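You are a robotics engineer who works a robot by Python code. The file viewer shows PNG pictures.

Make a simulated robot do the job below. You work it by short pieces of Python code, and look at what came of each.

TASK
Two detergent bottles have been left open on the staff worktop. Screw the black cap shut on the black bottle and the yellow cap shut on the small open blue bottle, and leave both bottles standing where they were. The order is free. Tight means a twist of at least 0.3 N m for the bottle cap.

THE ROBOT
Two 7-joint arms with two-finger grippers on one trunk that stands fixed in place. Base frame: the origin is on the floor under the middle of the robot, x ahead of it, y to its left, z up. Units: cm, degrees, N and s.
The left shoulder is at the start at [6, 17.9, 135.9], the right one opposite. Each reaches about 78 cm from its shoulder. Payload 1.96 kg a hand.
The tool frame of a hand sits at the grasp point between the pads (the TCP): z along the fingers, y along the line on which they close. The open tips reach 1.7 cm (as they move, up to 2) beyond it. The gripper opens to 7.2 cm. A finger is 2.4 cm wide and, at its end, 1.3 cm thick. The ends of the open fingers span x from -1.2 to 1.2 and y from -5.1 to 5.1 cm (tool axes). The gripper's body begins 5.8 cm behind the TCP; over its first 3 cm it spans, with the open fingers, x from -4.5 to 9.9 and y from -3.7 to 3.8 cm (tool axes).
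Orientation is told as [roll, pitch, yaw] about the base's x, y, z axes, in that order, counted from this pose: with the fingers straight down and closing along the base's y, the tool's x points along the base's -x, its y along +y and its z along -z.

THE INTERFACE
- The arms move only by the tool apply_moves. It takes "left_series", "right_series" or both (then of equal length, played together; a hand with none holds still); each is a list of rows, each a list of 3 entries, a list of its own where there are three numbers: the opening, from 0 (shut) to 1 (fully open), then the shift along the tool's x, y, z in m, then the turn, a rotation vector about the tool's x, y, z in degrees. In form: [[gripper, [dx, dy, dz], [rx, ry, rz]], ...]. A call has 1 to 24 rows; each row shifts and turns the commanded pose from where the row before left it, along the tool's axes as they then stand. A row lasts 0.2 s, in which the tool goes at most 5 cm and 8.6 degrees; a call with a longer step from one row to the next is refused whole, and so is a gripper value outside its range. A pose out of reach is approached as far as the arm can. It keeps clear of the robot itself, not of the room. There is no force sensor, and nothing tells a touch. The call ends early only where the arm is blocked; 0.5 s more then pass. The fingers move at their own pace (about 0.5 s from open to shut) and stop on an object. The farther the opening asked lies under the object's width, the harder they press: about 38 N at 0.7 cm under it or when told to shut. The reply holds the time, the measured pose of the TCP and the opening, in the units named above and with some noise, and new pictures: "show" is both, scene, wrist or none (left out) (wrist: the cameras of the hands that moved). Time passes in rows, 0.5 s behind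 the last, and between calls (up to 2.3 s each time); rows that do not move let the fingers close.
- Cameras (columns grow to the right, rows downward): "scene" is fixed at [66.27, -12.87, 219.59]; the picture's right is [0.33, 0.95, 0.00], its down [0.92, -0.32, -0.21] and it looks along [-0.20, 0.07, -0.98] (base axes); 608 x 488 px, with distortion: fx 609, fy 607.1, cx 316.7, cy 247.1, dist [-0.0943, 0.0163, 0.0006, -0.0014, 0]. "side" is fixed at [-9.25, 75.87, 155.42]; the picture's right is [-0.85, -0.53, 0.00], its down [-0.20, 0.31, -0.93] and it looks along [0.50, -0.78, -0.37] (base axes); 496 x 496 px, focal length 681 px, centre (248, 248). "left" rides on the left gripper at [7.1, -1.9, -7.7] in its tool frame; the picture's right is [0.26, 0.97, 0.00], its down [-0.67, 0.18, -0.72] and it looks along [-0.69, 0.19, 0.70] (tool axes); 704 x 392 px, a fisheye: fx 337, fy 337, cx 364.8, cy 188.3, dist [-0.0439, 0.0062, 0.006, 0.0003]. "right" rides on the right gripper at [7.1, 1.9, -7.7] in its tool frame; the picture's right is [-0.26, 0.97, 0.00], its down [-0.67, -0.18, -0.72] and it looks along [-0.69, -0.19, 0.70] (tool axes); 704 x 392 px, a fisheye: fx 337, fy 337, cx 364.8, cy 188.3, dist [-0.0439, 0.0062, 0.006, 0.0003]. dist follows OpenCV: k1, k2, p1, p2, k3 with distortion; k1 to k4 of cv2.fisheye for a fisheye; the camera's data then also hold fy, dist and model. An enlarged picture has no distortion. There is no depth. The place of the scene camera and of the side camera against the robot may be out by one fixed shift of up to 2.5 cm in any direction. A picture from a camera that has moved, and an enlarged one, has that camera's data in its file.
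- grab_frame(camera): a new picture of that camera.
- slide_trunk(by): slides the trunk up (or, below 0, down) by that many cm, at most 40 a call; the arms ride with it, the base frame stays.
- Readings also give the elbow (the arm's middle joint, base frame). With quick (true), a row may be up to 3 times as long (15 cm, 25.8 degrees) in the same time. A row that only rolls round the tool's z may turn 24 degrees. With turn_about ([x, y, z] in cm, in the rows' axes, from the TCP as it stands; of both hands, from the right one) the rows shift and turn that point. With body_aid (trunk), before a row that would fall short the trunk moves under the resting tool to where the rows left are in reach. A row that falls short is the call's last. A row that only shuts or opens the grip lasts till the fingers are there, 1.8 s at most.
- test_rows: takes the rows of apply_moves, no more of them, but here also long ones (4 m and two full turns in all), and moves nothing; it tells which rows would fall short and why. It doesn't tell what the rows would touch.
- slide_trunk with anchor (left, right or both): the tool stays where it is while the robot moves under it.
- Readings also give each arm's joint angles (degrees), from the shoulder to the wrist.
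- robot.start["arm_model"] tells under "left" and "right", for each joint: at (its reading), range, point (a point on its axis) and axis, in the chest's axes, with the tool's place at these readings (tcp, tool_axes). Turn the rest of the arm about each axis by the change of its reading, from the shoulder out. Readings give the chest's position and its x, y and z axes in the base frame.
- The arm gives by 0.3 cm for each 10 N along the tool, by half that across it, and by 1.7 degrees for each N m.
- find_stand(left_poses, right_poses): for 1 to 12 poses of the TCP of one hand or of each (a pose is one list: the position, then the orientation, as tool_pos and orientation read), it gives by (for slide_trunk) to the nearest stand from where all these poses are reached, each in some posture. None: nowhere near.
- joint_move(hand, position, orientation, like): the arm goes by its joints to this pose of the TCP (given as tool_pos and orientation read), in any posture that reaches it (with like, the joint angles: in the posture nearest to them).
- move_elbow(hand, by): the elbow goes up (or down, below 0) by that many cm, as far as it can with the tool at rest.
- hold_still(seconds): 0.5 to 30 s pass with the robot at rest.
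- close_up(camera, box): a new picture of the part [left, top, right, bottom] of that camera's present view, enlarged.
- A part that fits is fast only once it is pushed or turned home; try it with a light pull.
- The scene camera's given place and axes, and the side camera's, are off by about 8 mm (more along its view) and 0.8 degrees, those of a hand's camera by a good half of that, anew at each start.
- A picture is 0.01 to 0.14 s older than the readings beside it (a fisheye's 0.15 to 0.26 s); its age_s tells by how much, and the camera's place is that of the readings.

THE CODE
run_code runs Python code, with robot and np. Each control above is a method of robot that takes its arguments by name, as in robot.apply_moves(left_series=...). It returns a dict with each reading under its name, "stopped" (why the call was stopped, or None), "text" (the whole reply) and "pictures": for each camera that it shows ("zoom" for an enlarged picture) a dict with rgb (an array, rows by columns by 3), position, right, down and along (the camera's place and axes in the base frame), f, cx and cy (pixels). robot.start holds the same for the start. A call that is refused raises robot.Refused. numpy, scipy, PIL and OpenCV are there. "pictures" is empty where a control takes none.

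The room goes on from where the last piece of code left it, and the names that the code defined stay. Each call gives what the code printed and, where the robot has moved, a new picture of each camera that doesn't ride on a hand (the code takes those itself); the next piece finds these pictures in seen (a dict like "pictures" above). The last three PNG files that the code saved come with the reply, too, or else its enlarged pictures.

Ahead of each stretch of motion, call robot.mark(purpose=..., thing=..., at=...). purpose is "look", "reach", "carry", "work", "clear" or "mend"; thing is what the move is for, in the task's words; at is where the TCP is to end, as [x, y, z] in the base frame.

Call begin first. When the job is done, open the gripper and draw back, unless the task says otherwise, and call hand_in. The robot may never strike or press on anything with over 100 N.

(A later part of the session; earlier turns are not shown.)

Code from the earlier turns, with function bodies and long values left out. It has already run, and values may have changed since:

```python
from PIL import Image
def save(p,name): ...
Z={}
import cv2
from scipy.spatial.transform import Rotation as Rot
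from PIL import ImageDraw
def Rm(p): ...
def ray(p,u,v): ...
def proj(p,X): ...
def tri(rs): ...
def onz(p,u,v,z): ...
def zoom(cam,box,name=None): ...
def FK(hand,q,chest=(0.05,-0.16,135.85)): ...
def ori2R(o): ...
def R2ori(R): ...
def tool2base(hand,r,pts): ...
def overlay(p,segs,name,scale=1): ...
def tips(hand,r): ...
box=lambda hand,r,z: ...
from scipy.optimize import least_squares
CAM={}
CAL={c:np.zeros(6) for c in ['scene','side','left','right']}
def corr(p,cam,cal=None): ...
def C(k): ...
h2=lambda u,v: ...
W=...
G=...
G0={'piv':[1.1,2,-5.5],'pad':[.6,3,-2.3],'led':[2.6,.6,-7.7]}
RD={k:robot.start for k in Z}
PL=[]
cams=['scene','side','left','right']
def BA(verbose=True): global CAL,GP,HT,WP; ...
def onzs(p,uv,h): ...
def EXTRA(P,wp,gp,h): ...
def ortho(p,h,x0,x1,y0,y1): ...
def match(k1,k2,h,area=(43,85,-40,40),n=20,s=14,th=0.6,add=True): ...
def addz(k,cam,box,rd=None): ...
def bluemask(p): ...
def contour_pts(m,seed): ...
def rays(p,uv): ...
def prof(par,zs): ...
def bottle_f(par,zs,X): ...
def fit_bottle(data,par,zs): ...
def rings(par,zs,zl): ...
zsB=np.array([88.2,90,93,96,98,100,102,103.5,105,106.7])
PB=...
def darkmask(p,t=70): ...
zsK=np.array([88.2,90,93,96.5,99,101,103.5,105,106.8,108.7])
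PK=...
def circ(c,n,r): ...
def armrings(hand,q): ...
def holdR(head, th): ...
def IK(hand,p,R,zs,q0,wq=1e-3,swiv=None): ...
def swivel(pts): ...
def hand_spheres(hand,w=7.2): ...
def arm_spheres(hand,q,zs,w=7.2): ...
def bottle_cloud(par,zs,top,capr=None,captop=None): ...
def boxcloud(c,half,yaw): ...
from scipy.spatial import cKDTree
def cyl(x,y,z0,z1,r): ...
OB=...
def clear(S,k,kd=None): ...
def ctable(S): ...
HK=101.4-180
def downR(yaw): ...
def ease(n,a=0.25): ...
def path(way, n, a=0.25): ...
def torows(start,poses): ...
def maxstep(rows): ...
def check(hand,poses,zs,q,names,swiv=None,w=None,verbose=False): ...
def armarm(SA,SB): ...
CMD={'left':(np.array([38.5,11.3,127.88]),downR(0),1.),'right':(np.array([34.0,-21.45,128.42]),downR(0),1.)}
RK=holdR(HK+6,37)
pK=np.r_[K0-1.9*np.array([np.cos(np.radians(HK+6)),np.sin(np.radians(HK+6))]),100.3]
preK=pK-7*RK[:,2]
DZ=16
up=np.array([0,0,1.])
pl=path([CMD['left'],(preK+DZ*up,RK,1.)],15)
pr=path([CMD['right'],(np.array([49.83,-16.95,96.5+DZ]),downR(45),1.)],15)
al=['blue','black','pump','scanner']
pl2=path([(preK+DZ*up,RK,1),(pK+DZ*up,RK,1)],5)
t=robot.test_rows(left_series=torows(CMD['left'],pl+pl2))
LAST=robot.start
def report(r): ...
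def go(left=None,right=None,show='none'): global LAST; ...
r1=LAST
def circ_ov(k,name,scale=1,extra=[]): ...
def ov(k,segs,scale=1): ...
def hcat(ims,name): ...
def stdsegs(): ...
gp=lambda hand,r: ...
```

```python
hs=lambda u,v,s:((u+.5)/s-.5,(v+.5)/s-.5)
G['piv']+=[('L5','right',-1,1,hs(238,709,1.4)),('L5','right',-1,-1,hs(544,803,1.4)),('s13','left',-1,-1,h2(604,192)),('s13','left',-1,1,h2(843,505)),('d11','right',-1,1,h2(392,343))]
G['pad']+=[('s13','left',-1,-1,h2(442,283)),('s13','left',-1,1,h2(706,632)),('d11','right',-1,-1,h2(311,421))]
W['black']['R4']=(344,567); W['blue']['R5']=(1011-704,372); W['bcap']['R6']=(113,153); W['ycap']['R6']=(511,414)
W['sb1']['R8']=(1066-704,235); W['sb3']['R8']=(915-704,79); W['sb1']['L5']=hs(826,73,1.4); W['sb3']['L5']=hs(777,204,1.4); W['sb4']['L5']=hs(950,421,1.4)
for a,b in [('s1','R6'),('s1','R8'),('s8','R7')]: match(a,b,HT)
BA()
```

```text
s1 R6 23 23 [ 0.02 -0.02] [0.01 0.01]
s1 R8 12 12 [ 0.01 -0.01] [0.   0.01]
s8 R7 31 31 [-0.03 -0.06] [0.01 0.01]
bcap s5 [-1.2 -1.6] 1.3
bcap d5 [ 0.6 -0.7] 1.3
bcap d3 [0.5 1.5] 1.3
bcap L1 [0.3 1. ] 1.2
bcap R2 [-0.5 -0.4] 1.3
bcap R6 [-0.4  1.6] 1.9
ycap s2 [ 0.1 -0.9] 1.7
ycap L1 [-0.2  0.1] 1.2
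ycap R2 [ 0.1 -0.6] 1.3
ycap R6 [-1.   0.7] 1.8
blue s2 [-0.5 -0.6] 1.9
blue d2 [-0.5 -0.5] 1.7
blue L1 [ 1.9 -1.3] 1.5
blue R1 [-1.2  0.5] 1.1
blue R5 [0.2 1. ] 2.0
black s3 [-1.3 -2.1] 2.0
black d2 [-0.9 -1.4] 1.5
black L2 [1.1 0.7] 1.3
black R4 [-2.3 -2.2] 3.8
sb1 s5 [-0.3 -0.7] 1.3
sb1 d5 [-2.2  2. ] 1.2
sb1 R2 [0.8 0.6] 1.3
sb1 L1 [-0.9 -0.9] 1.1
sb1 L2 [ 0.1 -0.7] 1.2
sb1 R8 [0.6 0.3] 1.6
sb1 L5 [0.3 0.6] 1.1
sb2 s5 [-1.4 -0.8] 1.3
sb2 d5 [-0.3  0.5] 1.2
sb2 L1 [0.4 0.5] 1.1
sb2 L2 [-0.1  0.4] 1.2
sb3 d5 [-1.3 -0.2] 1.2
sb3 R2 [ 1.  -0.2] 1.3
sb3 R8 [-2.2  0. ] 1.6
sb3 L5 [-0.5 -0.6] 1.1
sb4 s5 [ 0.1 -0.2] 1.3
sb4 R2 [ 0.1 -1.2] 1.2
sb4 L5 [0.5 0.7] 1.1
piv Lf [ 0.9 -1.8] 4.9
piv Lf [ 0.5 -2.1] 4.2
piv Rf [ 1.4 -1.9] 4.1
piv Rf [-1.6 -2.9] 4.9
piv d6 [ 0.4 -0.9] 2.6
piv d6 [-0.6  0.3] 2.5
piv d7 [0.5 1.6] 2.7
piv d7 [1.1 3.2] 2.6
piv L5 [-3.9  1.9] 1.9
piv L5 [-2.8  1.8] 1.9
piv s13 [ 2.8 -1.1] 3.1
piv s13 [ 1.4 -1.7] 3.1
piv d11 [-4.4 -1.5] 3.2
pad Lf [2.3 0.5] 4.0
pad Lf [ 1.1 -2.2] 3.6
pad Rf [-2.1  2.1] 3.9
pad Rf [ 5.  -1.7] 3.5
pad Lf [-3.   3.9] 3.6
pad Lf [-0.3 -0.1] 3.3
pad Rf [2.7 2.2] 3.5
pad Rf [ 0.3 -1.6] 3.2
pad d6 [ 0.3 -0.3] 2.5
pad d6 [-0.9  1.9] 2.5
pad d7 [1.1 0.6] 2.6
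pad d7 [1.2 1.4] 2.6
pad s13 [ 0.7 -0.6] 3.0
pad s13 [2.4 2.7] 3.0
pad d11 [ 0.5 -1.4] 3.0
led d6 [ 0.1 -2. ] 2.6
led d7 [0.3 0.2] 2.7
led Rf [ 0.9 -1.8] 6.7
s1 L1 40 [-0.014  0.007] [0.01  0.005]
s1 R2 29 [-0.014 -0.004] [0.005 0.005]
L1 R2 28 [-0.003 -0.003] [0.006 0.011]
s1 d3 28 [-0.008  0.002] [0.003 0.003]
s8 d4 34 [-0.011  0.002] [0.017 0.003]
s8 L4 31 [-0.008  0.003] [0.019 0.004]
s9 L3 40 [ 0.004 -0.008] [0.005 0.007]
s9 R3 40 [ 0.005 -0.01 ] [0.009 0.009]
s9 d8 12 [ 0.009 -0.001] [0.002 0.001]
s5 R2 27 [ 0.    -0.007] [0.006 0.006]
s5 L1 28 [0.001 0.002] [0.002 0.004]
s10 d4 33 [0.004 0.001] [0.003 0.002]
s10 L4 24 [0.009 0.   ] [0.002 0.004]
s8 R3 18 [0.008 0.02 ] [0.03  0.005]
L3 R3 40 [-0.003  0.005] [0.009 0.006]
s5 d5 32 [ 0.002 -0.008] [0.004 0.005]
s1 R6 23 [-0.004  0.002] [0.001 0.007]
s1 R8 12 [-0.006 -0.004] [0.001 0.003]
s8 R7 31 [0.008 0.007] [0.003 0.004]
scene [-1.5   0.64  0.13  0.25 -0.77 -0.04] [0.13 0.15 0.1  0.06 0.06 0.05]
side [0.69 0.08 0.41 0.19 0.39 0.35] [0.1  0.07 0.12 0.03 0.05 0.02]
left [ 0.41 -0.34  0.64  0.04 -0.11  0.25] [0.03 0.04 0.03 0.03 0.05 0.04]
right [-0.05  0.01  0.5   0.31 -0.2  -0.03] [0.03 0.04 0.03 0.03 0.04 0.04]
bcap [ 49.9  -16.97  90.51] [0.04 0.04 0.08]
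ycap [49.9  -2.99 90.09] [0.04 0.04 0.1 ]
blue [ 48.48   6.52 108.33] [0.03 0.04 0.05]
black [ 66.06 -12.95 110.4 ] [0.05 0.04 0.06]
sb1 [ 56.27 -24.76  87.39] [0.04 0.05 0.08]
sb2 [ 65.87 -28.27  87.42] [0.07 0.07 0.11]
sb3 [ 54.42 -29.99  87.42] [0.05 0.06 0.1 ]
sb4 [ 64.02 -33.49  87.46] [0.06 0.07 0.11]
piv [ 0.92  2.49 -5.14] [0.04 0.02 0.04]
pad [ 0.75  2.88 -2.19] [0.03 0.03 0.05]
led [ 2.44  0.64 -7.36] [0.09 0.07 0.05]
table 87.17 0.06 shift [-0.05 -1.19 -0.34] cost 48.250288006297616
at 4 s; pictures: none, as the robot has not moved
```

```python
dzz=-0.6
zsB=zsB+dzz; zsK=zsK+dzz; PB[:2]=WP['blue'][:2]; PK[:2]=WP['black'][:2]
for k in OB: OB[k]=OB[k]+[0.05,0.02,dzz]
KD={k:cKDTree(v) for k,v in OB.items()}
K0=WP['black'][:2].copy(); B0=WP['blue'].copy(); KTOP=WP['black'][2]; BC=WP['bcap'].copy(); YC=WP['ycap'].copy()
pK=np.r_[K0-1.9*np.array([np.cos(np.radians(HK+6)),np.sin(np.radians(HK+6))]),99.8]
def sync(hand,r=None,g=None):
    r=r or LAST; CMD[hand]=(np.array(r[hand+'_tool_pos'],float),CMD[hand][1],CMD[hand][2])
def trunk(by,anchor=None):
    global LAST
    z0=LAST['chest position'][2]
    r=robot.slide_trunk(by=by,**({'anchor':anchor} if anchor else {})); LAST=r
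    dz=r['chest position'][2]-z0
    for h in CMD:
        if anchor not in (h,'both'): CMD[h]=(CMD[h][0]+up*dz,CMD[h][1],CMD[h][2])
    report(r); return r
sync('left'); sync('right')
r=trunk(-16.5); print(r['text'])
r2=LAST
addz('La','left',[120,0,620,392],r2); addz('Ra','right',[200,0,560,260],r2); addz('s14','scene',[270,280,440,420],r2)
ov('La',rings(PK,zsK,[92,96,100,104,108])+[circ(WP['black'],up,1.5)],1.3).save('o1.png')
ov('Ra',stdsegs()+[circ(WP['bcap']*[1,1,0]+up*HT,up,1.9)],1.3).save('o2.png')
ov('s14',gp('left',r2),1.5).save('o3.png')
```

```text
left [ 63.59  -5.7  104.3 ] [-0.4, -53.0, -72.4] w 7.21 dp [-0.17 -0.02 -0.03] dr [-0.07  0.23 -0.12] q [9.8, 67.9, 38.5, 60.5, 22.8, 39.5, -87.6] elb [32.15, 20.45, 127.29]
right [ 49.78 -16.72  96.32] [0.0, 0.0, 45.0] w 7.19 dp [-0.05  0.08  0.05] dr [0. 0. 0.] q [-21.4, 46.0, -25.2, 97.6, 26.9, 42.4, -62.2] elb [26.72, -11.37, 136.03]
t 6.9 chest [0.25, 0.16, 119.61] stopped None
time: 6.9
left_tool_pos: [63.59, -5.7, 104.3]
left_orientation: [-0.4, -53.0, -72.4]
left_grip_width: 7.21
left_joint angles: [9.8, 67.9, 38.5, 60.5, 22.8, 39.5, -87.6]
left_elbow: [32.15, 20.45, 127.29]
right_tool_pos: [49.78, -16.72, 96.32]
right_orientation: [0.0, 0.0, 45.0]
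right_grip_width: 7.19
right_joint angles: [-21.4, 46.0, -25.2, 97.6, 26.9, 42.4, -62.2]
right_elbow: [26.72, -11.37, 136.03]
trunk travel left (down, up): [-73.9, 25.1]
chest position: [0.25, 0.16, 119.61]
chest axes: [[1.0, 0.0, -0.0026], [0.0, 1.0, 0.0], [0.0026, 0.0, 1.0]]
at 7 s; pictures: scene, side, o1.png, o2.png, o3.png
```

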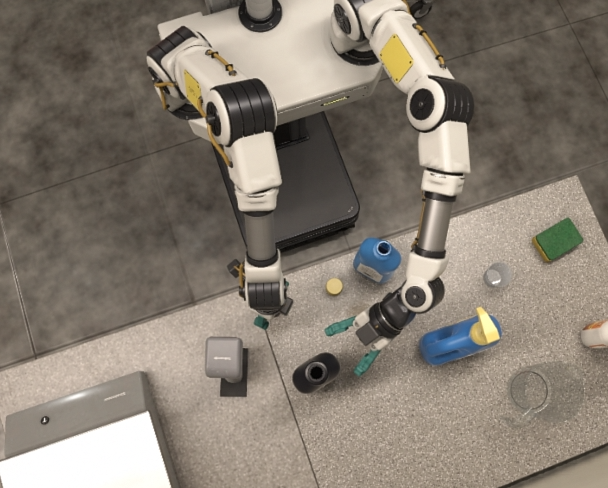

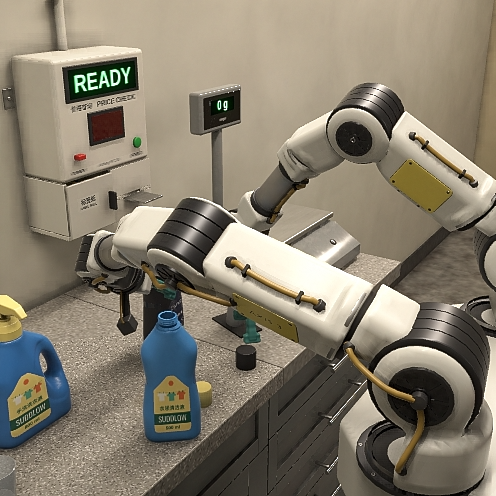

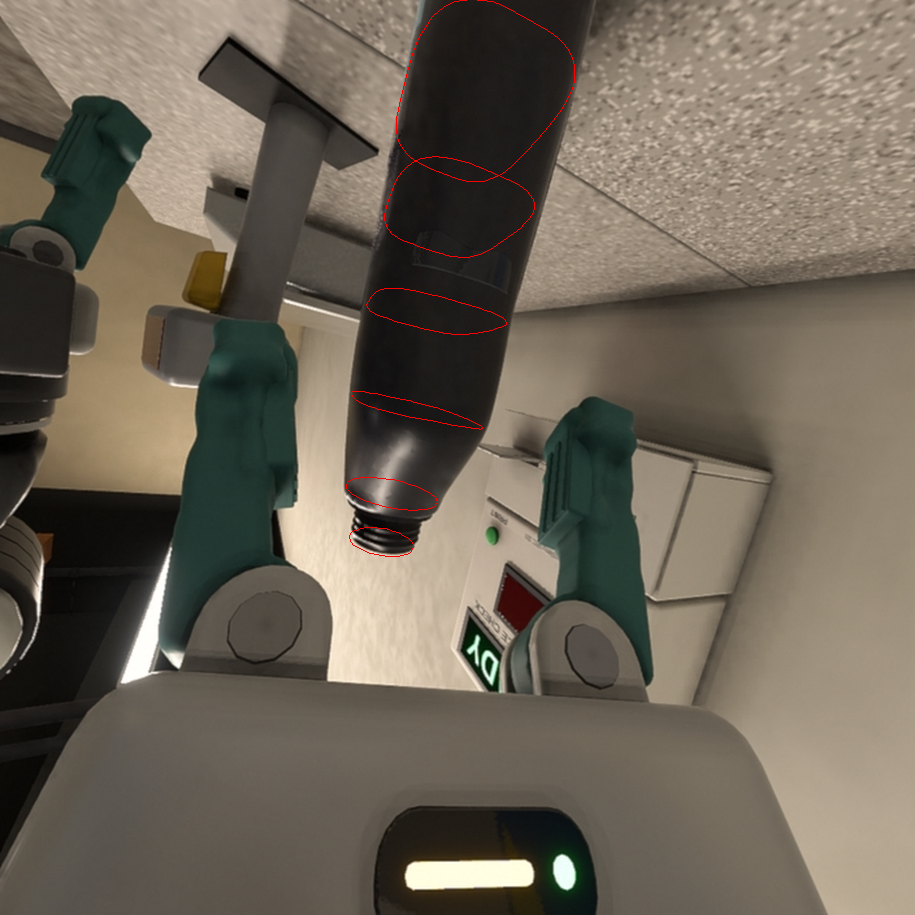

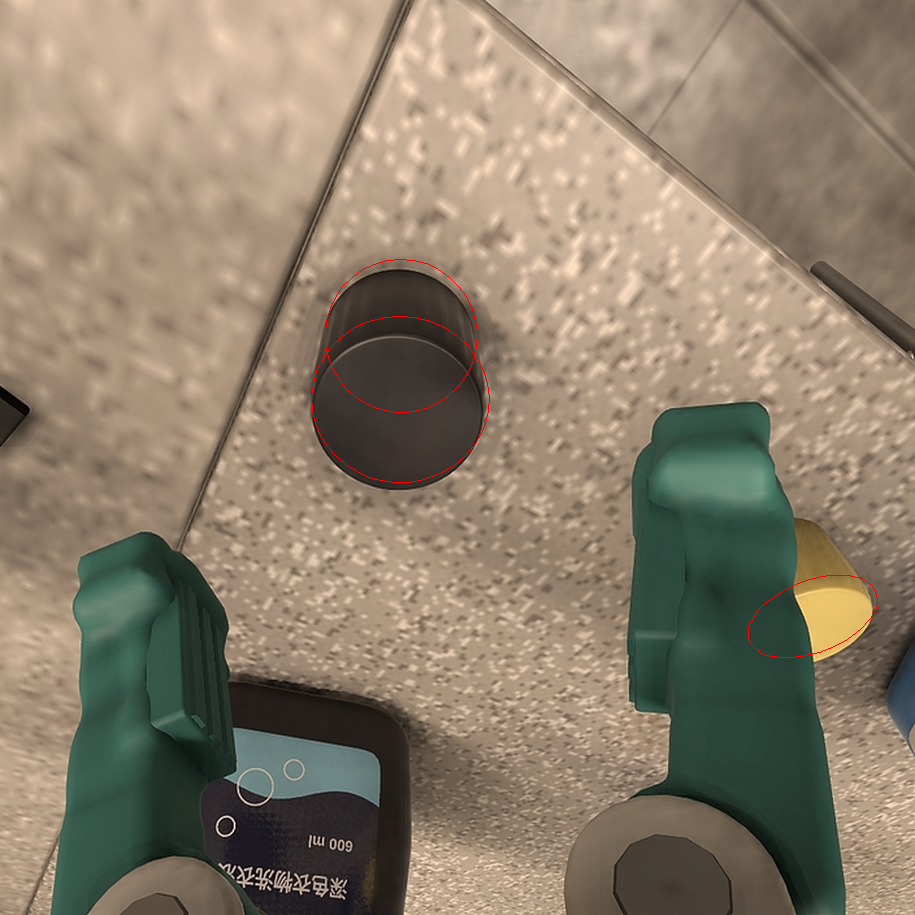

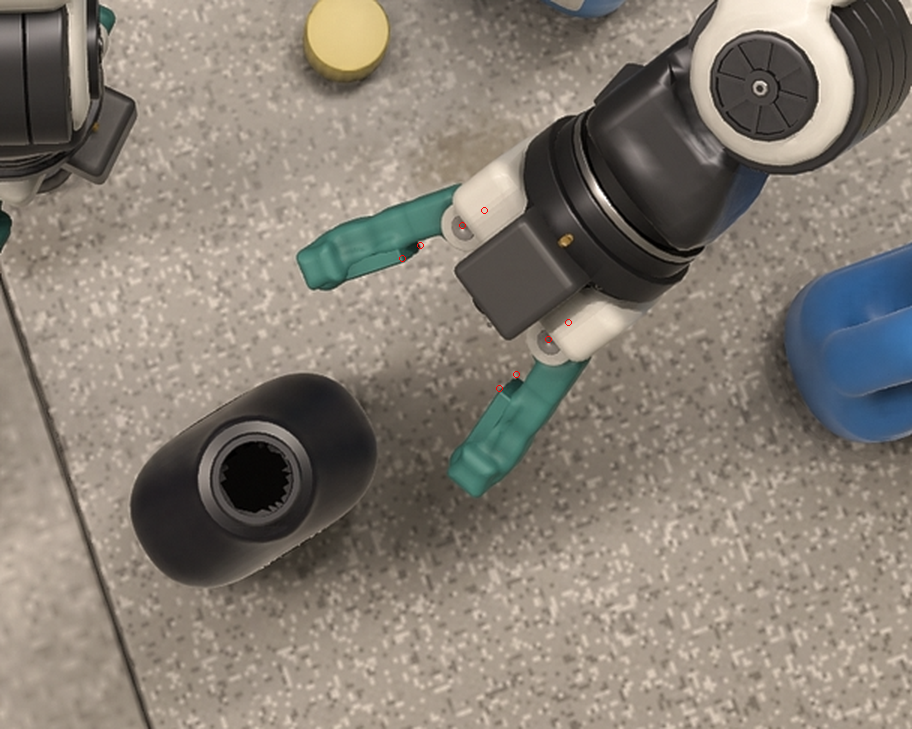

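```python
ps=[robot.grab_frame(camera='right')['pictures']['right'] for i in range(5)]
print([p['position'] for p in ps], [p['along'] for p in ps[:3]])
print(tool2base('right',r2,[7.1,1.9,-7.7]))
for a,b in [('s1','Ra'),('R6','Ra'),('s10','La')]: match(a,b,HT,add=False)
addz('Rb','right',[300,40,420,170],r2)
ov('Rb',stdsegs()+[circ(WP['bcap']*[1,1,0]+up*HT,up,1.9)],1.4).save('o2.png')
```

```text
[array([ 43.53, -20.43, 103.9 ]), array([ 43.53, -20.43, 103.9 ]), array([ 43.53, -20.43, 103.9 ]), array([ 43.53, -20.43, 103.9 ]), array([ 43.53, -20.43, 103.9 ])] [array([ 0.6211,  0.3542, -0.6992]), array([ 0.6211,  0.3542, -0.6992]), array([ 0.6211,  0.3542, -0.6992])]
[ 43.41603897 -20.39695526 104.02      ]
s1 Ra 50 50 [0.27 0.05] [0.04 0.02]
R6 Ra 20 20 [0.22 0.07] [0.02 0.01]
s10 La few 3
at 7 s; pictures: o2.png
```

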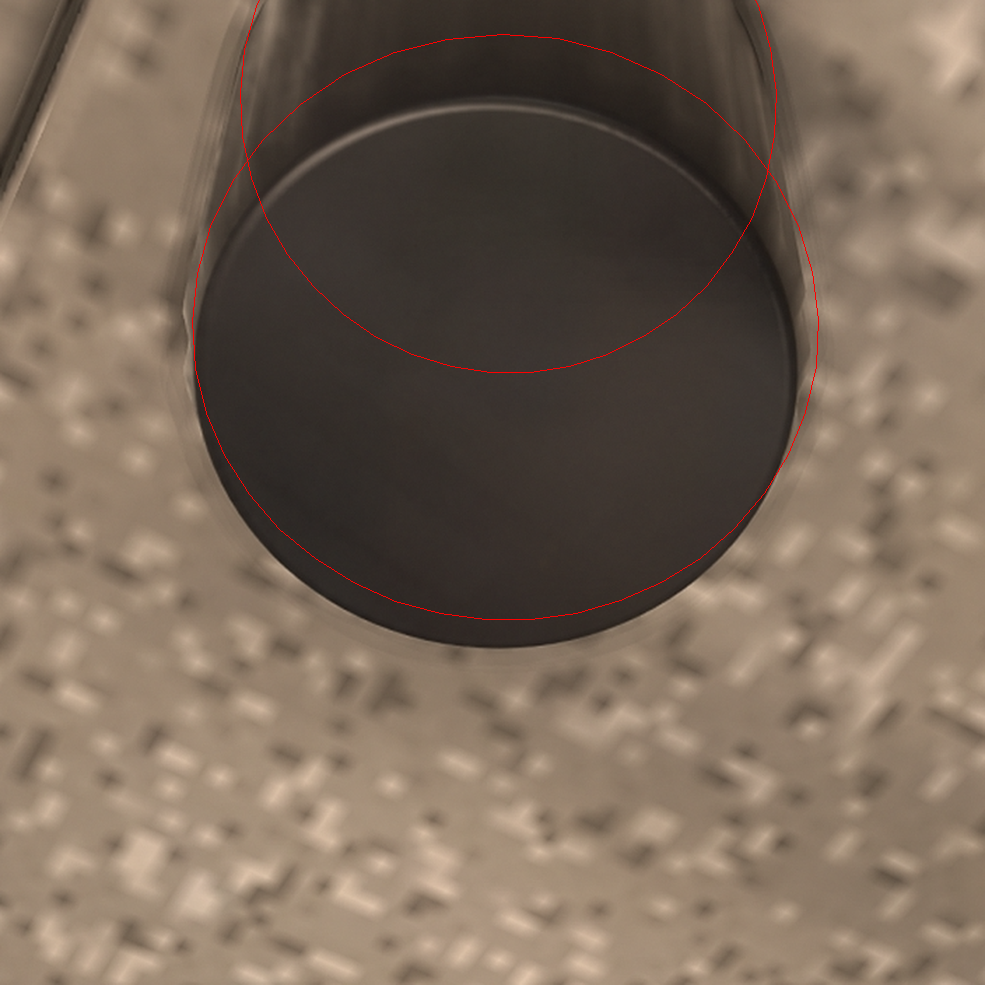

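```python
for k in ['R1','R4','Ra','L1','L5','La']:
    p=Z[k]; hand=CAM[k]; r=RD[k]; R=ori2R(r[hand+'_orientation'])
    print(k,p['position'],p['along'],'mount',(R.T@(p['position']-r[hand+'_tool_pos'])).round(2),(Rm(p)@R).round(3).tolist())
    print('   FK',FK(hand,r[hand+'_joint angles'],r['chest position'])[0].round(2),r[hand+'_tool_pos'])
```

```text
R1 [ 26.89 -19.52 136.12] [ 0.6903 -0.185  -0.6995] mount [ 7.18  1.9  -7.7 ] [[-0.26, 0.966, -0.0], [-0.674, -0.182, -0.716], [-0.692, -0.186, 0.698]]
   FK [ 33.89 -21.53 128.47] [34.06, -21.41, 128.4]
R4 [ 43.4  -20.53 120.2 ] [ 0.6202  0.3552 -0.6995] mount [ 7.18  1.91 -7.61] [[-0.261, 0.965, 0.002], [-0.676, -0.181, -0.715], [-0.69, -0.187, 0.7]]
   FK [ 49.71 -16.94 112.7 ] [49.83, -16.8, 112.59]
Ra [ 43.53 -20.43 103.9 ] [ 0.6211  0.3542 -0.6992] mount [ 7.04  1.8  -7.58] [[-0.263, 0.965, 0.001], [-0.675, -0.183, -0.715], [-0.69, -0.189, 0.699]]
   FK [ 49.63 -16.63  96.36] [49.78, -16.72, 96.32]
L1 [ 31.52   9.19 135.59] [ 0.6902  0.187  -0.699 ] mount [ 7.03 -2.13 -7.7 ] [[0.261, 0.965, -0.0], [-0.674, 0.182, -0.716], [-0.691, 0.187, 0.698]]
   FK [ 38.42  11.27 127.87] [38.54, 11.32, 127.88]
L5 [ 58.74   3.47 119.63] [ 0.4693 -0.8737  0.128 ] mount [ 7.01 -2.04 -7.53] [[0.26, 0.966, 0.002], [-0.674, 0.183, -0.716], [-0.691, 0.185, 0.698]]
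   FK [ 63.58  -5.72 120.82] [63.76, -5.68, 120.65]
La [ 58.65   3.51 103.11] [ 0.47   -0.8732  0.1282] mount [ 7.13 -1.98 -7.47] [[0.262, 0.965, -0.002], [-0.676, 0.182, -0.714], [-0.689, 0.189, 0.7]]
   FK [ 63.53  -5.44 104.38] [63.59, -5.7, 104.3]
at 7 s; pictures: none, as the robot has not moved
```

```python
import time
def mount(hand):
    s=-1 if hand=='left' else 1; a=np.radians(15)*s; el=np.radians(45.68)
    e=np.array([np.cos(a),np.sin(a),0]); right=np.array([-np.sin(a),np.cos(a),0])
    along=-np.sin(el)*e+np.cos(el)*up; down=np.cross(along,right)
    return np.array([7.1,1.902*s,-7.66]),np.array([right,down,along])
MT={h:mount(h) for h in['left','right']}
for k in Z:
    if RD[k] is None: RD[k]=robot.start
def cam2tool(p,hand):
    t,M=MT[hand]; R=Rm(p).T@M; R=Rot.from_matrix(R).as_matrix(); return np.array(p['position'])-R@t,R
def prior_pose(hand,r):
    P=[np.array(r[hand+'_tool_pos'],float)];Rs=[ori2R(r[hand+'_orientation'])]
    for k in Z:
        if CAM[k]==hand and RD[k]['time']==r['time']:
            a,b=cam2tool(Z[k],hand);P.append(a);Rs.append(b);break
    return np.mean(P,0),Rot.from_matrix(Rs).mean().as_matrix(),len(P)
HP={}
def hand_pose(hand,r): 
    key=(hand,r['time'])
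    return HP[key] if key in HP else prior_pose(hand,r)[:2]
def with_pose(p,hand,pose,cal=None):
    t,M=MT[hand]; q=dict(p); q['position']=pose[0]+pose[1]@t; q['right'],q['down'],q['along']=M@pose[1].T
    return corr(q,hand,cal)
def C(k):
    c=CAM[k]
    return with_pose(Z[k],c,hand_pose(c,RD[k])) if c in MT else corr(Z[k],c)
def t2b(pose,pts): return np.array(pts,float)@pose[1].T+pose[0]
def BA(verbose=False):
    global CAL,WP,GP,HT
    wn=list(W); gn=list(G)
    used=set([k for n in wn for k in W[n]]+[o[0] for n in gn for o in G[n]]+[m[0] for m in PL]+[m[2] for m in PL])
    keys={}
    for k in used:
        if CAM[k] in MT: keys[(CAM[k],RD[k]['time'])]=RD[k]
    for n in gn:
        for o in G[n]: keys[(o[1],RD[o[0]]['time'])]=RD[o[0]]
    kl=sorted(keys); pri={k:prior_pose(k[0],keys[k]) for k in kl}
    x0=np.r_[np.concatenate([CAL[c] for c in cams]),np.concatenate([tri([ray(C(k),*uv) for k,uv in W[n].items()])[0] for n in wn]),np.concatenate([GP.get(n,G0[n]) for n in gn]),HT,0,-1,0,np.zeros(6*len(kl))]
    def unpack(x):
        cal={c:x[6*i:6*i+6] for i,c in enumerate(cams)}; o=24
        wp={n:x[o+3*i:o+3*i+3] for i,n in enumerate(wn)}; o+=3*len(wn)
        gp={n:x[o+3*i:o+3*i+3] for i,n in enumerate(gn)}; o+=3*len(gn)
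        return cal,wp,gp,x[o],x[o+1:o+4],x[o+4:].reshape(-1,6)
    def poses(dp): return {k:(pri[k][0]+d[:3],Rot.from_rotvec(np.radians(d[3:])).as_matrix()@pri[k][1]) for k,d in zip(kl,dp)}
    def res(x,show=False):
        cal,wp,gp,h,sh,dp=unpack(x); r=[]; hp=poses(dp)
        P={k:(with_pose(Z[k],CAM[k],hp[(CAM[k],RD[k]['time'])],cal) if CAM[k] in MT else corr(Z[k],CAM[k],cal)) for k in used}
        for c in cams:
            if c in('scene','side'):
                R=Rm(robot.start['pictures'][c]); r+=list((cal[c][:3]-R@sh)/np.array([.45,.45,.8])); r+=list(cal[c][3:]/.46)
            else: r+=list(cal[c][:3]/.35); r+=list(cal[c][3:]/.3)
        r+=list(sh/1.0)
        for k,d in zip(kl,dp): r+=list(d/np.r_[[.1]*3,[.1]*3]*np.sqrt(pri[k][2]))
        for n in wn:
            for k,uv in W[n].items():
                e=(proj(P[k],wp[n])[0]-uv); dist=np.linalg.norm(wp[n]-P[k]['position'])
                s=np.hypot(1.0,0.05*P[k]['f']/dist); r+=list(e/s)
                if show and np.abs(e/s).max()>1.2: print(n,k,e.round(1),round(s,1))
        for n in gn:
            for k,hand,sx,sy,uv in G[n]:
                X=t2b(hp[(hand,RD[k]['time'])],gp[n]*[sx,sy,1]); e=proj(P[k],X)[0]-uv
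                dist=np.linalg.norm(X-P[k]['position']); s=np.hypot(1.0,(0.02 if n=='piv' else 0.06)*P[k]['f']/dist); r+=list(e/s)
                if show and np.abs(e/s).max()>1.2: print(n,k,e.round(1),round(s,1))
        for k1,u1,k2,u2 in PL:
            e=(onzs(P[k1],u1,h)-onzs(P[k2],u2,h))[:,:2]
            r+=list((e/0.02/np.sqrt(max(1,len(e)/8))).ravel())
            if show and np.abs(e).mean()>0.015: print(k1,k2,len(e),e.mean(0).round(3),e.std(0).round(3))
        return np.array(r)
    s=least_squares(res,x0,loss='soft_l1',f_scale=2.0,max_nfev=15)
    CAL,WP,GP,HT,sh,dp=unpack(s.x); HP.update(poses(dp)); res(s.x,True)
    cov=np.linalg.pinv(s.jac.T@s.jac); sd=unpack(np.sqrt(np.diag(cov)))
    for c in cams: print(c,CAL[c].round(2),sd[0][c].round(2))
    for n in wn[:4]: print(n,WP[n].round(2),sd[1][n].round(2))
    for n in gn: print(n,GP[n].round(2),sd[2][n].round(2))
    for k,d in zip(kl,dp): print(k,HP[k][0].round(2),R2ori(HP[k][1]).round(2),d.round(2))
    print('table',round(HT,2),round(sd[3],2),'shift',sh.round(2),'cost',s.cost)
for a,b in [('s1','Ra'),('R6','Ra')]: match(a,b,HT)
W['black']['La']=hs(382,542,1.3)
G['piv']+=[('s14','left',-1,-1,hs(463,227,1.5)),('s14','left',-1,1,hs(549,343,1.5)),('La','left',1,-1,hs(265,626,1.3)),('La','left',1,1,hs(592,656,1.3))]
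t0=time.time(); BA(); print(time.time()-t0)
def fitcircle(k,pts,z):
    X=onzs(C(k),pts,z)[:,:2]; A=np.c_[2*X,np.ones(len(X))]; s=np.linalg.lstsq(A,(X**2).sum(1),rcond=None)[0]; r=np.sqrt(s[2]+s[0]**2+s[1]**2)
    return s[:2].round(2),r.round(3),np.abs(np.linalg.norm(X-s[:2],axis=1)-r).max().round(3)
print(fitcircle('Rb',[hs(*p,1.4) for p in [(490,97),(195,360),(500,648),(797,375),(280,185),(700,180),(280,560),(715,565)]],WP['bcap'][2]))
```

```text
s1 Ra 50 50 [0.23 0.17] [0.05 0.03]
R6 Ra 28 28 [0.14 0.07] [0.02 0.02]
bcap s5 [-1.2 -1.7] 1.3
black s3 [-0.9 -3.1] 2.1
sb1 d5 [-2.2  1.7] 1.2
sb3 R8 [-2.4  0.1] 1.6
piv d7 [0.6 1.6] 1.2
pad Rf [ 3.8 -1. ] 2.9
pad Lf [-2.9  4.4] 3.0
pad s13 [-0.1  3.7] 2.5
s8 R3 18 [0.011 0.019] [0.029 0.005]
scene [-1.68  0.79  0.57  0.18 -0.85 -0.08] [0.12 0.12 0.18 0.06 0.05 0.08]
side [0.56 0.03 0.88 0.19 0.33 0.34] [0.15 0.08 0.19 0.01 0.08 0.03]
left [ 0.19 -0.3   0.67  0.08 -0.09  0.25] [0.02 0.07 0.07 0.06 0.09 0.07]
right [-0.05 -0.01  0.49  0.3  -0.17 -0.09] [0.02 0.07 0.06 0.05 0.08 0.07]
bcap [ 49.86 -16.94  90.69] [0.05 0.05 0.12]
ycap [49.88 -3.01 90.28] [0.05 0.05 0.13]
blue [ 48.48   6.45 108.44] [0.05 0.06 0.1 ]
black [ 65.95 -12.97 110.5 ] [0.06 0.06 0.09]
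piv [ 0.87  2.5  -5.12] [0.02 0.01 0.09]
pad [ 0.74  2.86 -2.18] [0.02 0.02 0.09]
led [ 2.4   0.65 -7.3 ] [0.07 0.06 0.09]
('left', 0.0) [ 38.56  11.26 127.89] [0.01 0.05 0.08] [-0.02  0.04 -0.01 -0.01 -0.01  0.01]
('left', 4.3) [ 63.71  -5.84 120.65] [ -0.39 -52.82 -72.25] [-0.01 -0.06  0.    0.01 -0.01 -0.01]
('left', 6.9) [ 63.62  -5.78 104.16] [ -0.49 -52.93 -72.22] [ 0.03 -0.01 -0.05  0.01  0.01  0.01]
('right', 0.0) [ 34.09 -21.36 128.44] [ 0.09  0.06 -0.07] [ 0.07  0.05  0.02 -0.02 -0.01 -0.02]
('right', 4.3) [ 49.8  -16.84 112.59] [-2.000e-02  7.000e-02  4.492e+01] [ 0.   -0.    0.03 -0.    0.03 -0.03]
('right', 6.9) [ 49.77 -16.77  96.29] [-4.000e-02 -1.000e-02  4.497e+01] [-0.08 -0.02  0.01  0.02 -0.03  0.08]
table 87.37 0.1 shift [ 0.09 -1.38 -0.48] cost 72.72466926062572
14.034089803695679
(array([ 49.95, -16.9 ]), np.float64(1.82), np.float64(0.023))
at 7 s; pictures: none, as the robot has not moved
```

```python
K0=WP['black'][:2].copy(); B0=WP['blue'].copy(); KTOP=WP['black'][2]; YC=WP['ycap'].copy(); BC=np.array([49.93,-16.92,90.67])
for h in CMD: CMD[h]=(HP[(h,r2['time'])][0].copy(),CMD[h][1],1.)
pK=np.r_[K0-1.9*np.array([np.cos(np.radians(HK+6)),np.sin(np.radians(HK+6))]),99.9]+[-0.06,-0.02,0]
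pC=np.array([BC[0],BC[1],90.2])
pl=path([CMD['left'],(pK,RK,1.)],7)+[(pK,RK,1.)]+[(pK,RK,0.55)]+[(pK,RK,0.)]*2
pr=path([CMD['right'],(pC,downR(45),0.8)],7)+[(pC,downR(45),0.8)]+[(pC,downR(45),0.4)]+[(pC,downR(45),0.)]*2
t=robot.test_rows(left_series=torows(CMD['left'],pl),right_series=torows(CMD['right'],pr)); print(t['text'])
check('left',pl[:8],119.5,LAST['left_joint angles'],al)
if 'every row is in reach' in t['text']:
    robot.mark(purpose='reach',thing='black bottle (left hand) and black cap (right hand)',at=pK.round(1).tolist())
    r3=go(pl,pr)
    addz('Lb','left',[120,0,620,392],r3); addz('Rc','right',[230,40,530,340],r3); addz('s15','scene',[270,280,440,420],r3)
    ov('Lb',rings(PK,zsK,[92,96,100,104,108])+[circ(WP['black'],up,1.5)],1.3).save('o1.png')
    ov('Rc',[circ(BC,up,1.83),circ(BC*[1,1,0]+up*HT,up,1.83)],1.3).save('o2.png')
    ov('s15',stdsegs()+rings(PK,zsK,[103.5]),1.5).save('o3.png')
```

```text
every row is in reach
left err 0.0 {'blue': 3.9, 'black': 0.0, 'pump': 6.0, 'scanner': 11.0, 'table': 9.1} q [ -3.  82.  35.  38.  21.  43. -84.] swiv 35
left [ 65.49 -11.1   99.79] [-0.3, -53.2, -72.5] w 5.66 dp [ 0.17  0.07 -0.11] dr [-0.24  0.11 -0.14] q [-2.7, 81.2, 35.8, 39.1, 20.8, 42.3, -83.9] elb [32.97, 14.76, 120.99]
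right [ 49.97 -17.04  89.97] [0.2, -0.2, 45.1] w 3.84 dp [ 0.04 -0.12 -0.23] dr [0.28 0.   0.1 ] q [-17.3, 55.0, -20.5, 94.2, 29.5, 36.2, -64.3] elb [29.43, -11.96, 132.67]
t 9.9 chest [0.3, 0.12, 119.61] stopped None
at 10 s; pictures: scene, side, o1.png, o2.png, o3.png
```

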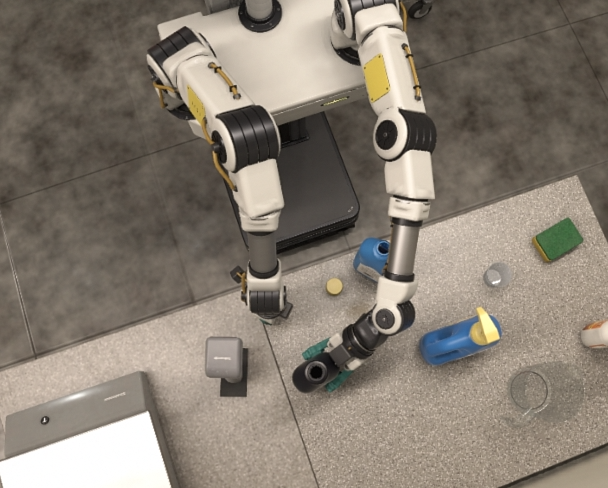

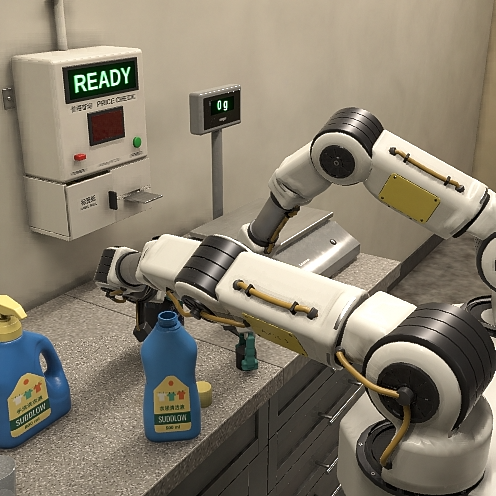

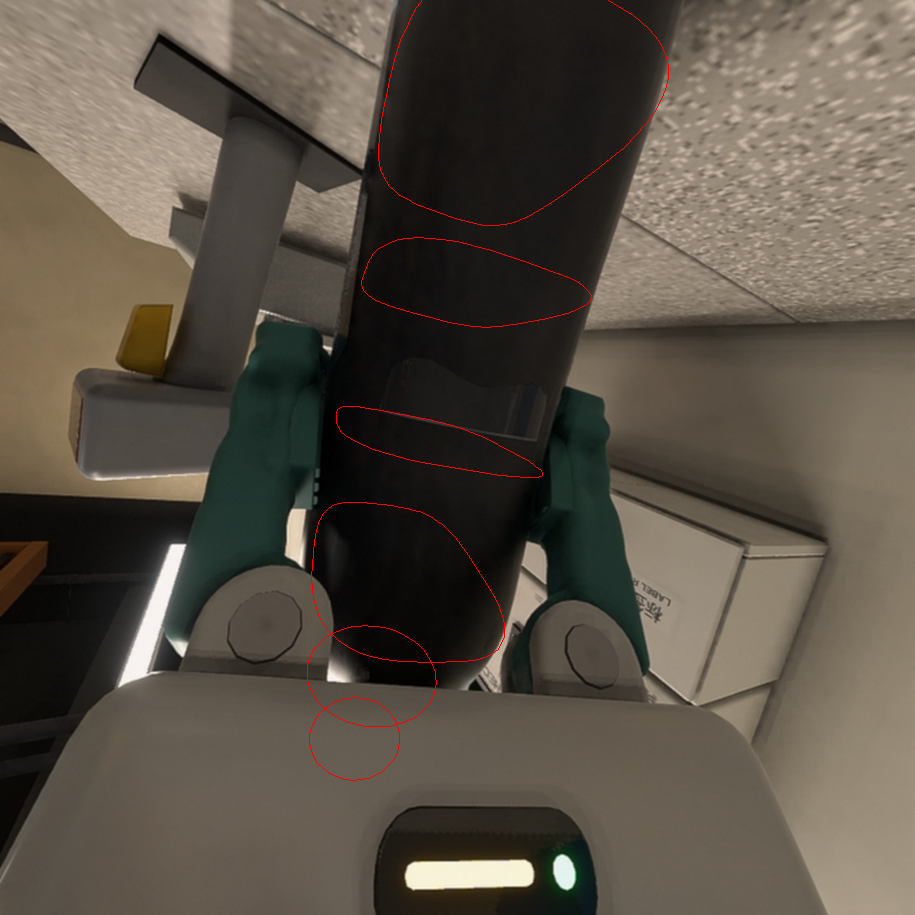

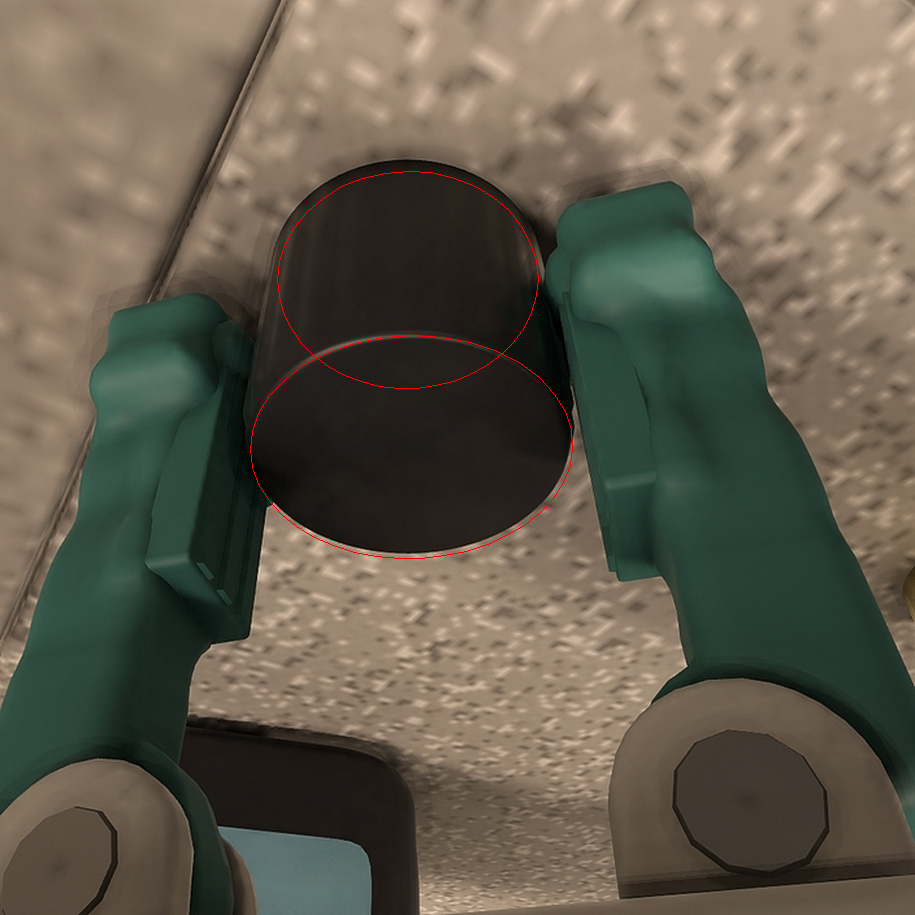

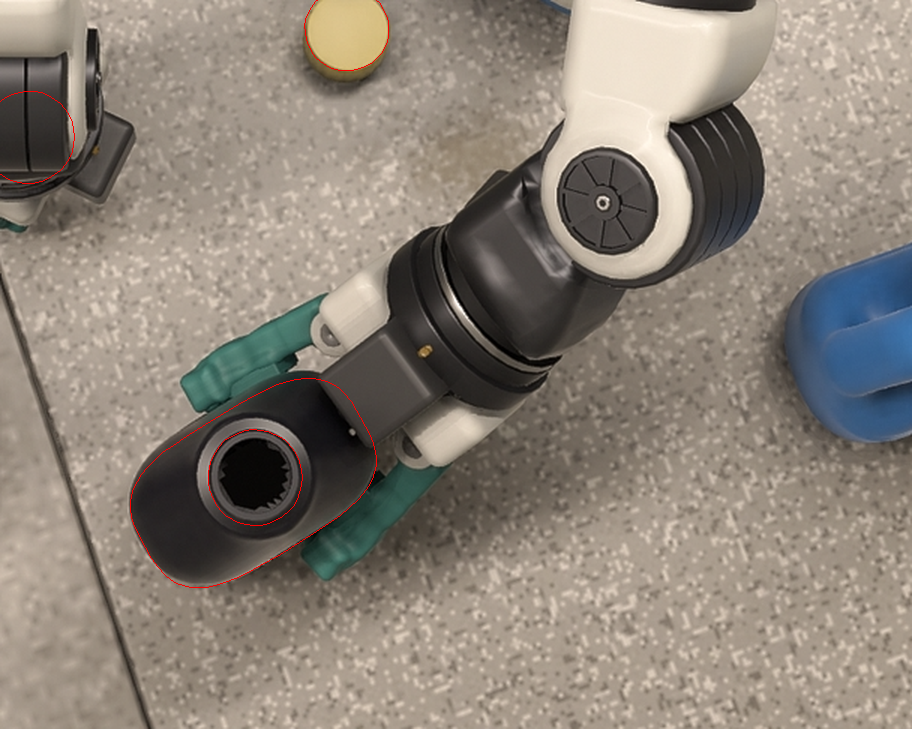

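```python
def Ctool(k):
    return with_pose(Z[k],CAM[k],(np.zeros(3),np.eye(3)))
def edge_refine(k,p,c,n,r,arc=None,w=7,sign=0):
    # sample strongest radial gradient near a projected circle
    g=cv2.GaussianBlur(Z[k]['rgb'].astype(np.float32).mean(2),(0,0),0.8)
    from scipy.ndimage import map_coordinates
    uv=proj(p,circ(c,n,r))[:-1]; cc=uv.mean(0); out=[]
    for i,a in enumerate(uv):
        t=uv[(i+1)%len(uv)]-uv[i-1]; nn=np.array([t[1],-t[0]]); nn/=np.linalg.norm(nn); nn*=np.sign(nn@(a-cc))
        ang=np.degrees(np.arctan2(nn[1],nn[0]))%360
        if arc and not any(lo<=ang<=hi for lo,hi in arc): continue
        s=np.arange(-w,w+.01,.25); P=a+np.outer(s,nn); v=map_coordinates(g,[P[:,1],P[:,0]],order=1); d=np.gradient(v)
        d=np.abs(d) if sign==0 else d*sign
        out.append(P[d.argmax()])
    return np.array(out)
def fitc(p,pts,z):
    X=onzs(p,pts,z)[:,:2]; A=np.c_[2*X,np.ones(len(X))]; s=np.linalg.lstsq(A,(X**2).sum(1),rcond=None)[0]; r=np.sqrt(s[2]+s[0]**2+s[1]**2)
    return s[:2].round(3),r.round(3),np.abs(np.linalg.norm(X-s[:2],axis=1)-r).max().round(3)
pt=Ctool('Rc')
top=[hs(*p,1.3) for p in [(410,334),(320,356),(500,352),(252,450),(572,435),(410,552),(300,526),(520,520)]]
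for z in[-0.8,-0.7,-0.6,-0.5,-0.4]: print(z,fitc(pt,top,z))
bot=[hs(*p,1.3) for p in [(405,160),(340,175),(300,203),(277,240),(470,172),(515,207),(538,248)]]
for z in[2.5,2.6,2.7,2.8]: print(z,fitc(pt,bot,z))
print(hand_pose('right',r3)[0],hand_pose('left',r3)[0])
def holdpose(c,head,z,th=37,s=1.9):
    h=np.radians(head); return np.r_[np.array(c[:2])-s*np.array([np.cos(h),np.sin(h)]),z],holdR(head,th)
H0=HK+6
KC0=pK[:2]+1.9*np.array([np.cos(np.radians(H0)),np.sin(np.radians(H0))])
KM=np.array([60.5,-13.8]); KW=np.array([53.,-14.5]); HM=-53; HW=-45
w1=[CMD['left'],(*holdpose(KC0+[-0.4,0],H0+1,101.1),0.),(*holdpose(KM,HM,101.3),0.)]
pl=path(w1,10)
pr=path([CMD['right'],(pC+[0,0,7.0],downR(68),0.)],10)
al2=['blue','pump','scanner','ycap']
qa,SA=check('left',pl,119.6,LAST['left_joint angles'],al2,w=5.7,swiv=35); qb,SB=check('right',pr,119.6,LAST['right_joint angles'],al2,w=3.9); print(armarm(SA,SB),maxstep(torows(CMD['left'],pl)))
print(robot.test_rows(left_series=torows(CMD['left'],pl),right_series=torows(CMD['right'],pr))['text'])
zz=np.linspace(0,18.5,6)
qa,SA=check('left',[pl[-1]]*6,119.6+zz,qa,al2,w=5.7,swiv=35); qb,SB=check('right',[(pr[-1][0]+up*d,pr[-1][1],0) for d in zz],119.6+zz,qb,al2,w=3.9); print(armarm(SA,SB))
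pl3=path([pl[-1],(*holdpose(KW,HW,101.1),0.),(*holdpose(KW,HW,99.85),0.)],12)
pr3=path([(pr[-1][0]+up*18.5,pr[-1][1],0),(pr[-1][0]+up*18.5,downR(150),0)],12)
qa,SA=check('left',pl3,138.1,qa,al2,w=5.7,swiv=35); qb,SB=check('right',pr3,138.1,qb,al2,w=3.9); print(armarm(SA,SB))
pr4=[(np.r_[KW,114.2],downR(y),0) for y in np.arange(150,-181,-30)]
qb,SB=check('right',pr4,138.1,qb,al2,w=3.9,verbose=True); print(armarm([SA[-1]]*len(SB),SB))
```

```text
-0.8 (array([0.14, 0.09]), np.float64(1.741), np.float64(0.041))
-0.7 (array([0.038, 0.065]), np.float64(1.767), np.float64(0.042))
-0.6 (array([-0.064,  0.039]), np.float64(1.794), np.float64(0.043))
-0.5 (array([-0.166,  0.013]), np.float64(1.821), np.float64(0.043))
-0.4 (array([-0.268, -0.012]), np.float64(1.848), np.float64(0.044))
2.5 (array([0.124, 0.057]), np.float64(1.853), np.float64(0.013))
2.6 (array([0.057, 0.039]), np.float64(1.872), np.float64(0.013))
2.7 (array([-0.011,  0.022]), np.float64(1.891), np.float64(0.013))
2.8 (array([-0.079,  0.004]), np.float64(1.91), np.float64(0.013))
[ 49.88615622 -17.02077544  90.03924326] [ 65.47698083 -11.2335363   99.76702478]
left err 0.0 {'blue': 2.5, 'pump': 6.5, 'scanner': 7.8, 'ycap': 7.8, 'table': 9.7} q [   5.   62.   40.   83.   54.    3. -102.] swiv 35
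right err 0.0 {'blue': 15.4, 'pump': 25.9, 'scanner': 4.0, 'ycap': 9.2, 'table': 1.3} q [-17.  44. -20.  96.  20.  43. -81.] swiv 14
1.9 (np.float64(0.94), np.float64(2.58))
every row is in reach
left err 0.0 {'blue': 2.6, 'pump': 15.0, 'scanner': 7.8, 'ycap': 7.8, 'table': 10.5} q [  -5.   91.   30.   58.  101.   13. -156.] swiv 35
right err 0.0 {'blue': 15.4, 'pump': 25.9, 'scanner': 4.1, 'ycap': 11.6, 'table': 8.0} q [-17.  44. -20.  96.  20.  43. -81.] swiv 14
1.9
left err 0.09 {'blue': 2.6, 'pump': 15.5, 'scanner': 7.1, 'ycap': 7.8, 'table': 9.2} q [ -30.   80.   -0.   82.  158.   35. -171.] swiv 0
right err 0.0 {'blue': 19.5, 'pump': 28.8, 'scanner': 9.5, 'ycap': 25.5, 'table': 26.5} q [  -3.   42.   -2.   96.    2.   41. -150.] swiv 1
5.9
[ 53.  -14.5 114.2] [  -5.   50.   -2.   86.    2.   44. -147.] 0.0
[ 53.  -14.5 114.2] [ -10.   50.   -8.   86.    9.   45. -121.] 0.0
[ 53.  -14.5 114.2] [-15.  51. -14.  86.  16.  45. -96.] 0.0
[ 53.  -14.5 114.2] [-19.  52. -21.  86.  22.  46. -70.] 0.0
[ 53.  -14.5 114.2] [-23.  53. -27.  86.  29.  48. -44.] 0.0
[ 53.  -14.5 114.2] [-27.  55. -32.  86.  35.  49. -17.] 0.0
[ 53.  -14.5 114.2] [-31.  57. -38.  86.  41.  51.  10.] 0.0
[ 53.  -14.5 114.2] [-34.  59. -43.  86.  46.  53.  37.] 0.0
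[ 53.  -14.5 114.2] [-34.  60. -44.  86.  48.  54.  66.] 0.0
[ 53.  -14.5 114.2] [-34.  60. -44.  86.  48.  54.  96.] 0.0
[ 53.  -14.5 114.2] [-34.  60. -44.  86.  48.  54. 126.] 0.0
[ 53.  -14.5 114.2] [-34.  60. -44.  86.  48.  54. 156.] 0.0
right err 0.0 {'blue': 16.3, 'pump': 24.1, 'scanner': 8.7, 'ycap': 23.4, 'table': 25.0} q [-34.  60. -44.  86.  48.  54. 156.] swiv 37
4.2
at 10 s; pictures: scene, side
```

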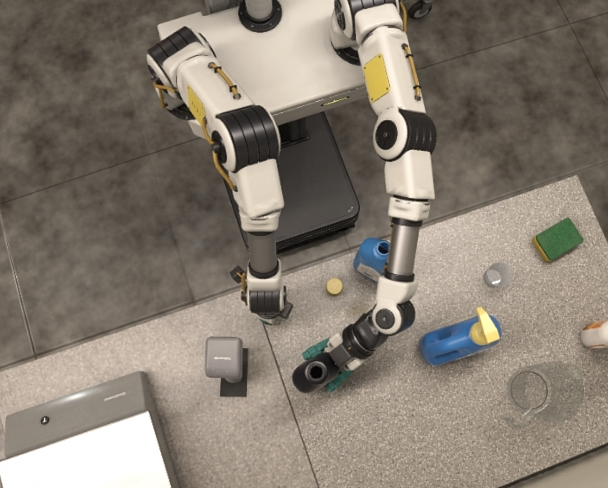

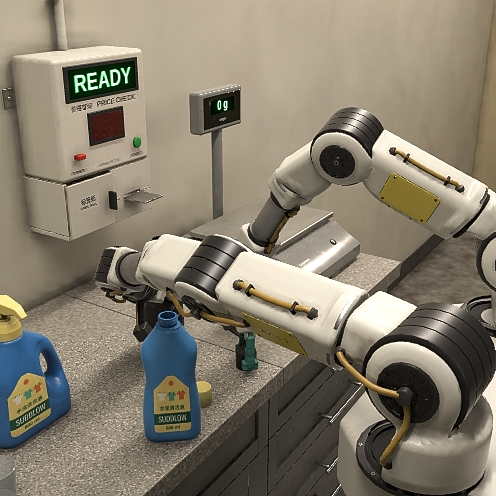

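```python
for zs in [134,138]:
  for hw in [-45,-55,-65,-72]:
    p,R=holdpose(KW,hw,99.9); s=''
    for sw in [0,20,40]:
        q,e=IK('left',p,R,zs,[-10,80,20,80,120,25,-140],swiv=sw); S,nf=arm_spheres('left',q,zs,5.7)
        s+=f' | sw{swivel(FK("left",q)[2]):.0f} {q[4:].round()} e{e:.2f} blue {clear(S,"blue"):.1f}'
    print(zs,hw,s)
def trial(hm,hw,dz=18.5,km=KM,kw=KW):
    a=path([CMD['left'],(*holdpose(KC0+[-0.4,0],H0+1,101.1),0.),(*holdpose(km,hm,101.3),0.)],8)
    b=path([a[-1],(a[-1][0]-up*dz,a[-1][1],0.)],8)
    c=path([b[-1],(*holdpose(kw,hw,101.1-dz),0.),(*holdpose(kw,hw,99.85-dz),0.)],8)
    t=robot.test_rows(left_series=torows(CMD['left'],a+b+c)); print(hm,hw,{k:v for k,v in t.items() if k not in('pictures',)})
for hm,hw in [(-53,-45),(-60,-55),(-65,-60),(-70,-68)]: trial(hm,hw)
```

```text
134 -45  | sw-0 [ 158.   34. -171.] e0.00 blue 6.1 | sw0 [ 158.   34. -171.] e0.05 blue 6.0 | sw1 [ 158.   34. -171.] e0.09 blue 6.0
134 -55  | sw0 [ 138.   35. -162.] e0.00 blue 3.5 | sw11 [ 137.   30. -171.] e0.03 blue 3.5 | sw12 [ 137.   30. -171.] e0.10 blue 3.4
134 -65  | sw0 [ 118.   37. -152.] e0.00 blue 1.2 | sw20 [ 109.   26. -161.] e0.00 blue 1.2 | sw40 [ 102.   15. -170.] e0.00 blue 1.2
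134 -72  | sw0 [ 104.   40. -145.] e0.00 blue 0.1 | sw20 [  90.   29. -148.] e0.00 blue 0.1 | sw40 [  69.   17. -142.] e0.00 blue 0.1
138 -45  | sw-1 [ 159.   35. -171.] e0.00 blue 6.1 | sw-0 [ 159.   35. -171.] e0.05 blue 6.0 | sw0 [ 158.   35. -171.] e0.10 blue 6.0
138 -55  | sw0 [ 139.   36. -163.] e0.00 blue 3.5 | sw11 [ 137.   31. -171.] e0.04 blue 3.5 | sw12 [ 136.   31. -171.] e0.11 blue 3.4
138 -65  | sw0 [ 118.   37. -153.] e0.00 blue 1.2 | sw20 [ 109.   27. -161.] e0.00 blue 1.2 | sw40 [  99.   17. -168.] e0.00 blue 1.2
138 -72  | sw0 [ 105.   40. -146.] e0.00 blue 0.1 | sw20 [  90.   30. -148.] e0.00 blue 0.1 | sw40 [  68.   20. -143.] e0.00 blue 0.1
-53 -45 {'stopped': None, 'text': 'every row is in reach', 'every row is in reach': ''}
-60 -55 {'stopped': None, 'text': 'every row is in reach', 'every row is in reach': ''}
-65 -60 {'stopped': None, 'text': 'every row is in reach', 'every row is in reach': ''}
-70 -68 {'stopped': None, 'text': 'every row is in reach', 'every row is in reach': ''}
at 10 s; pictures: scene, side
```

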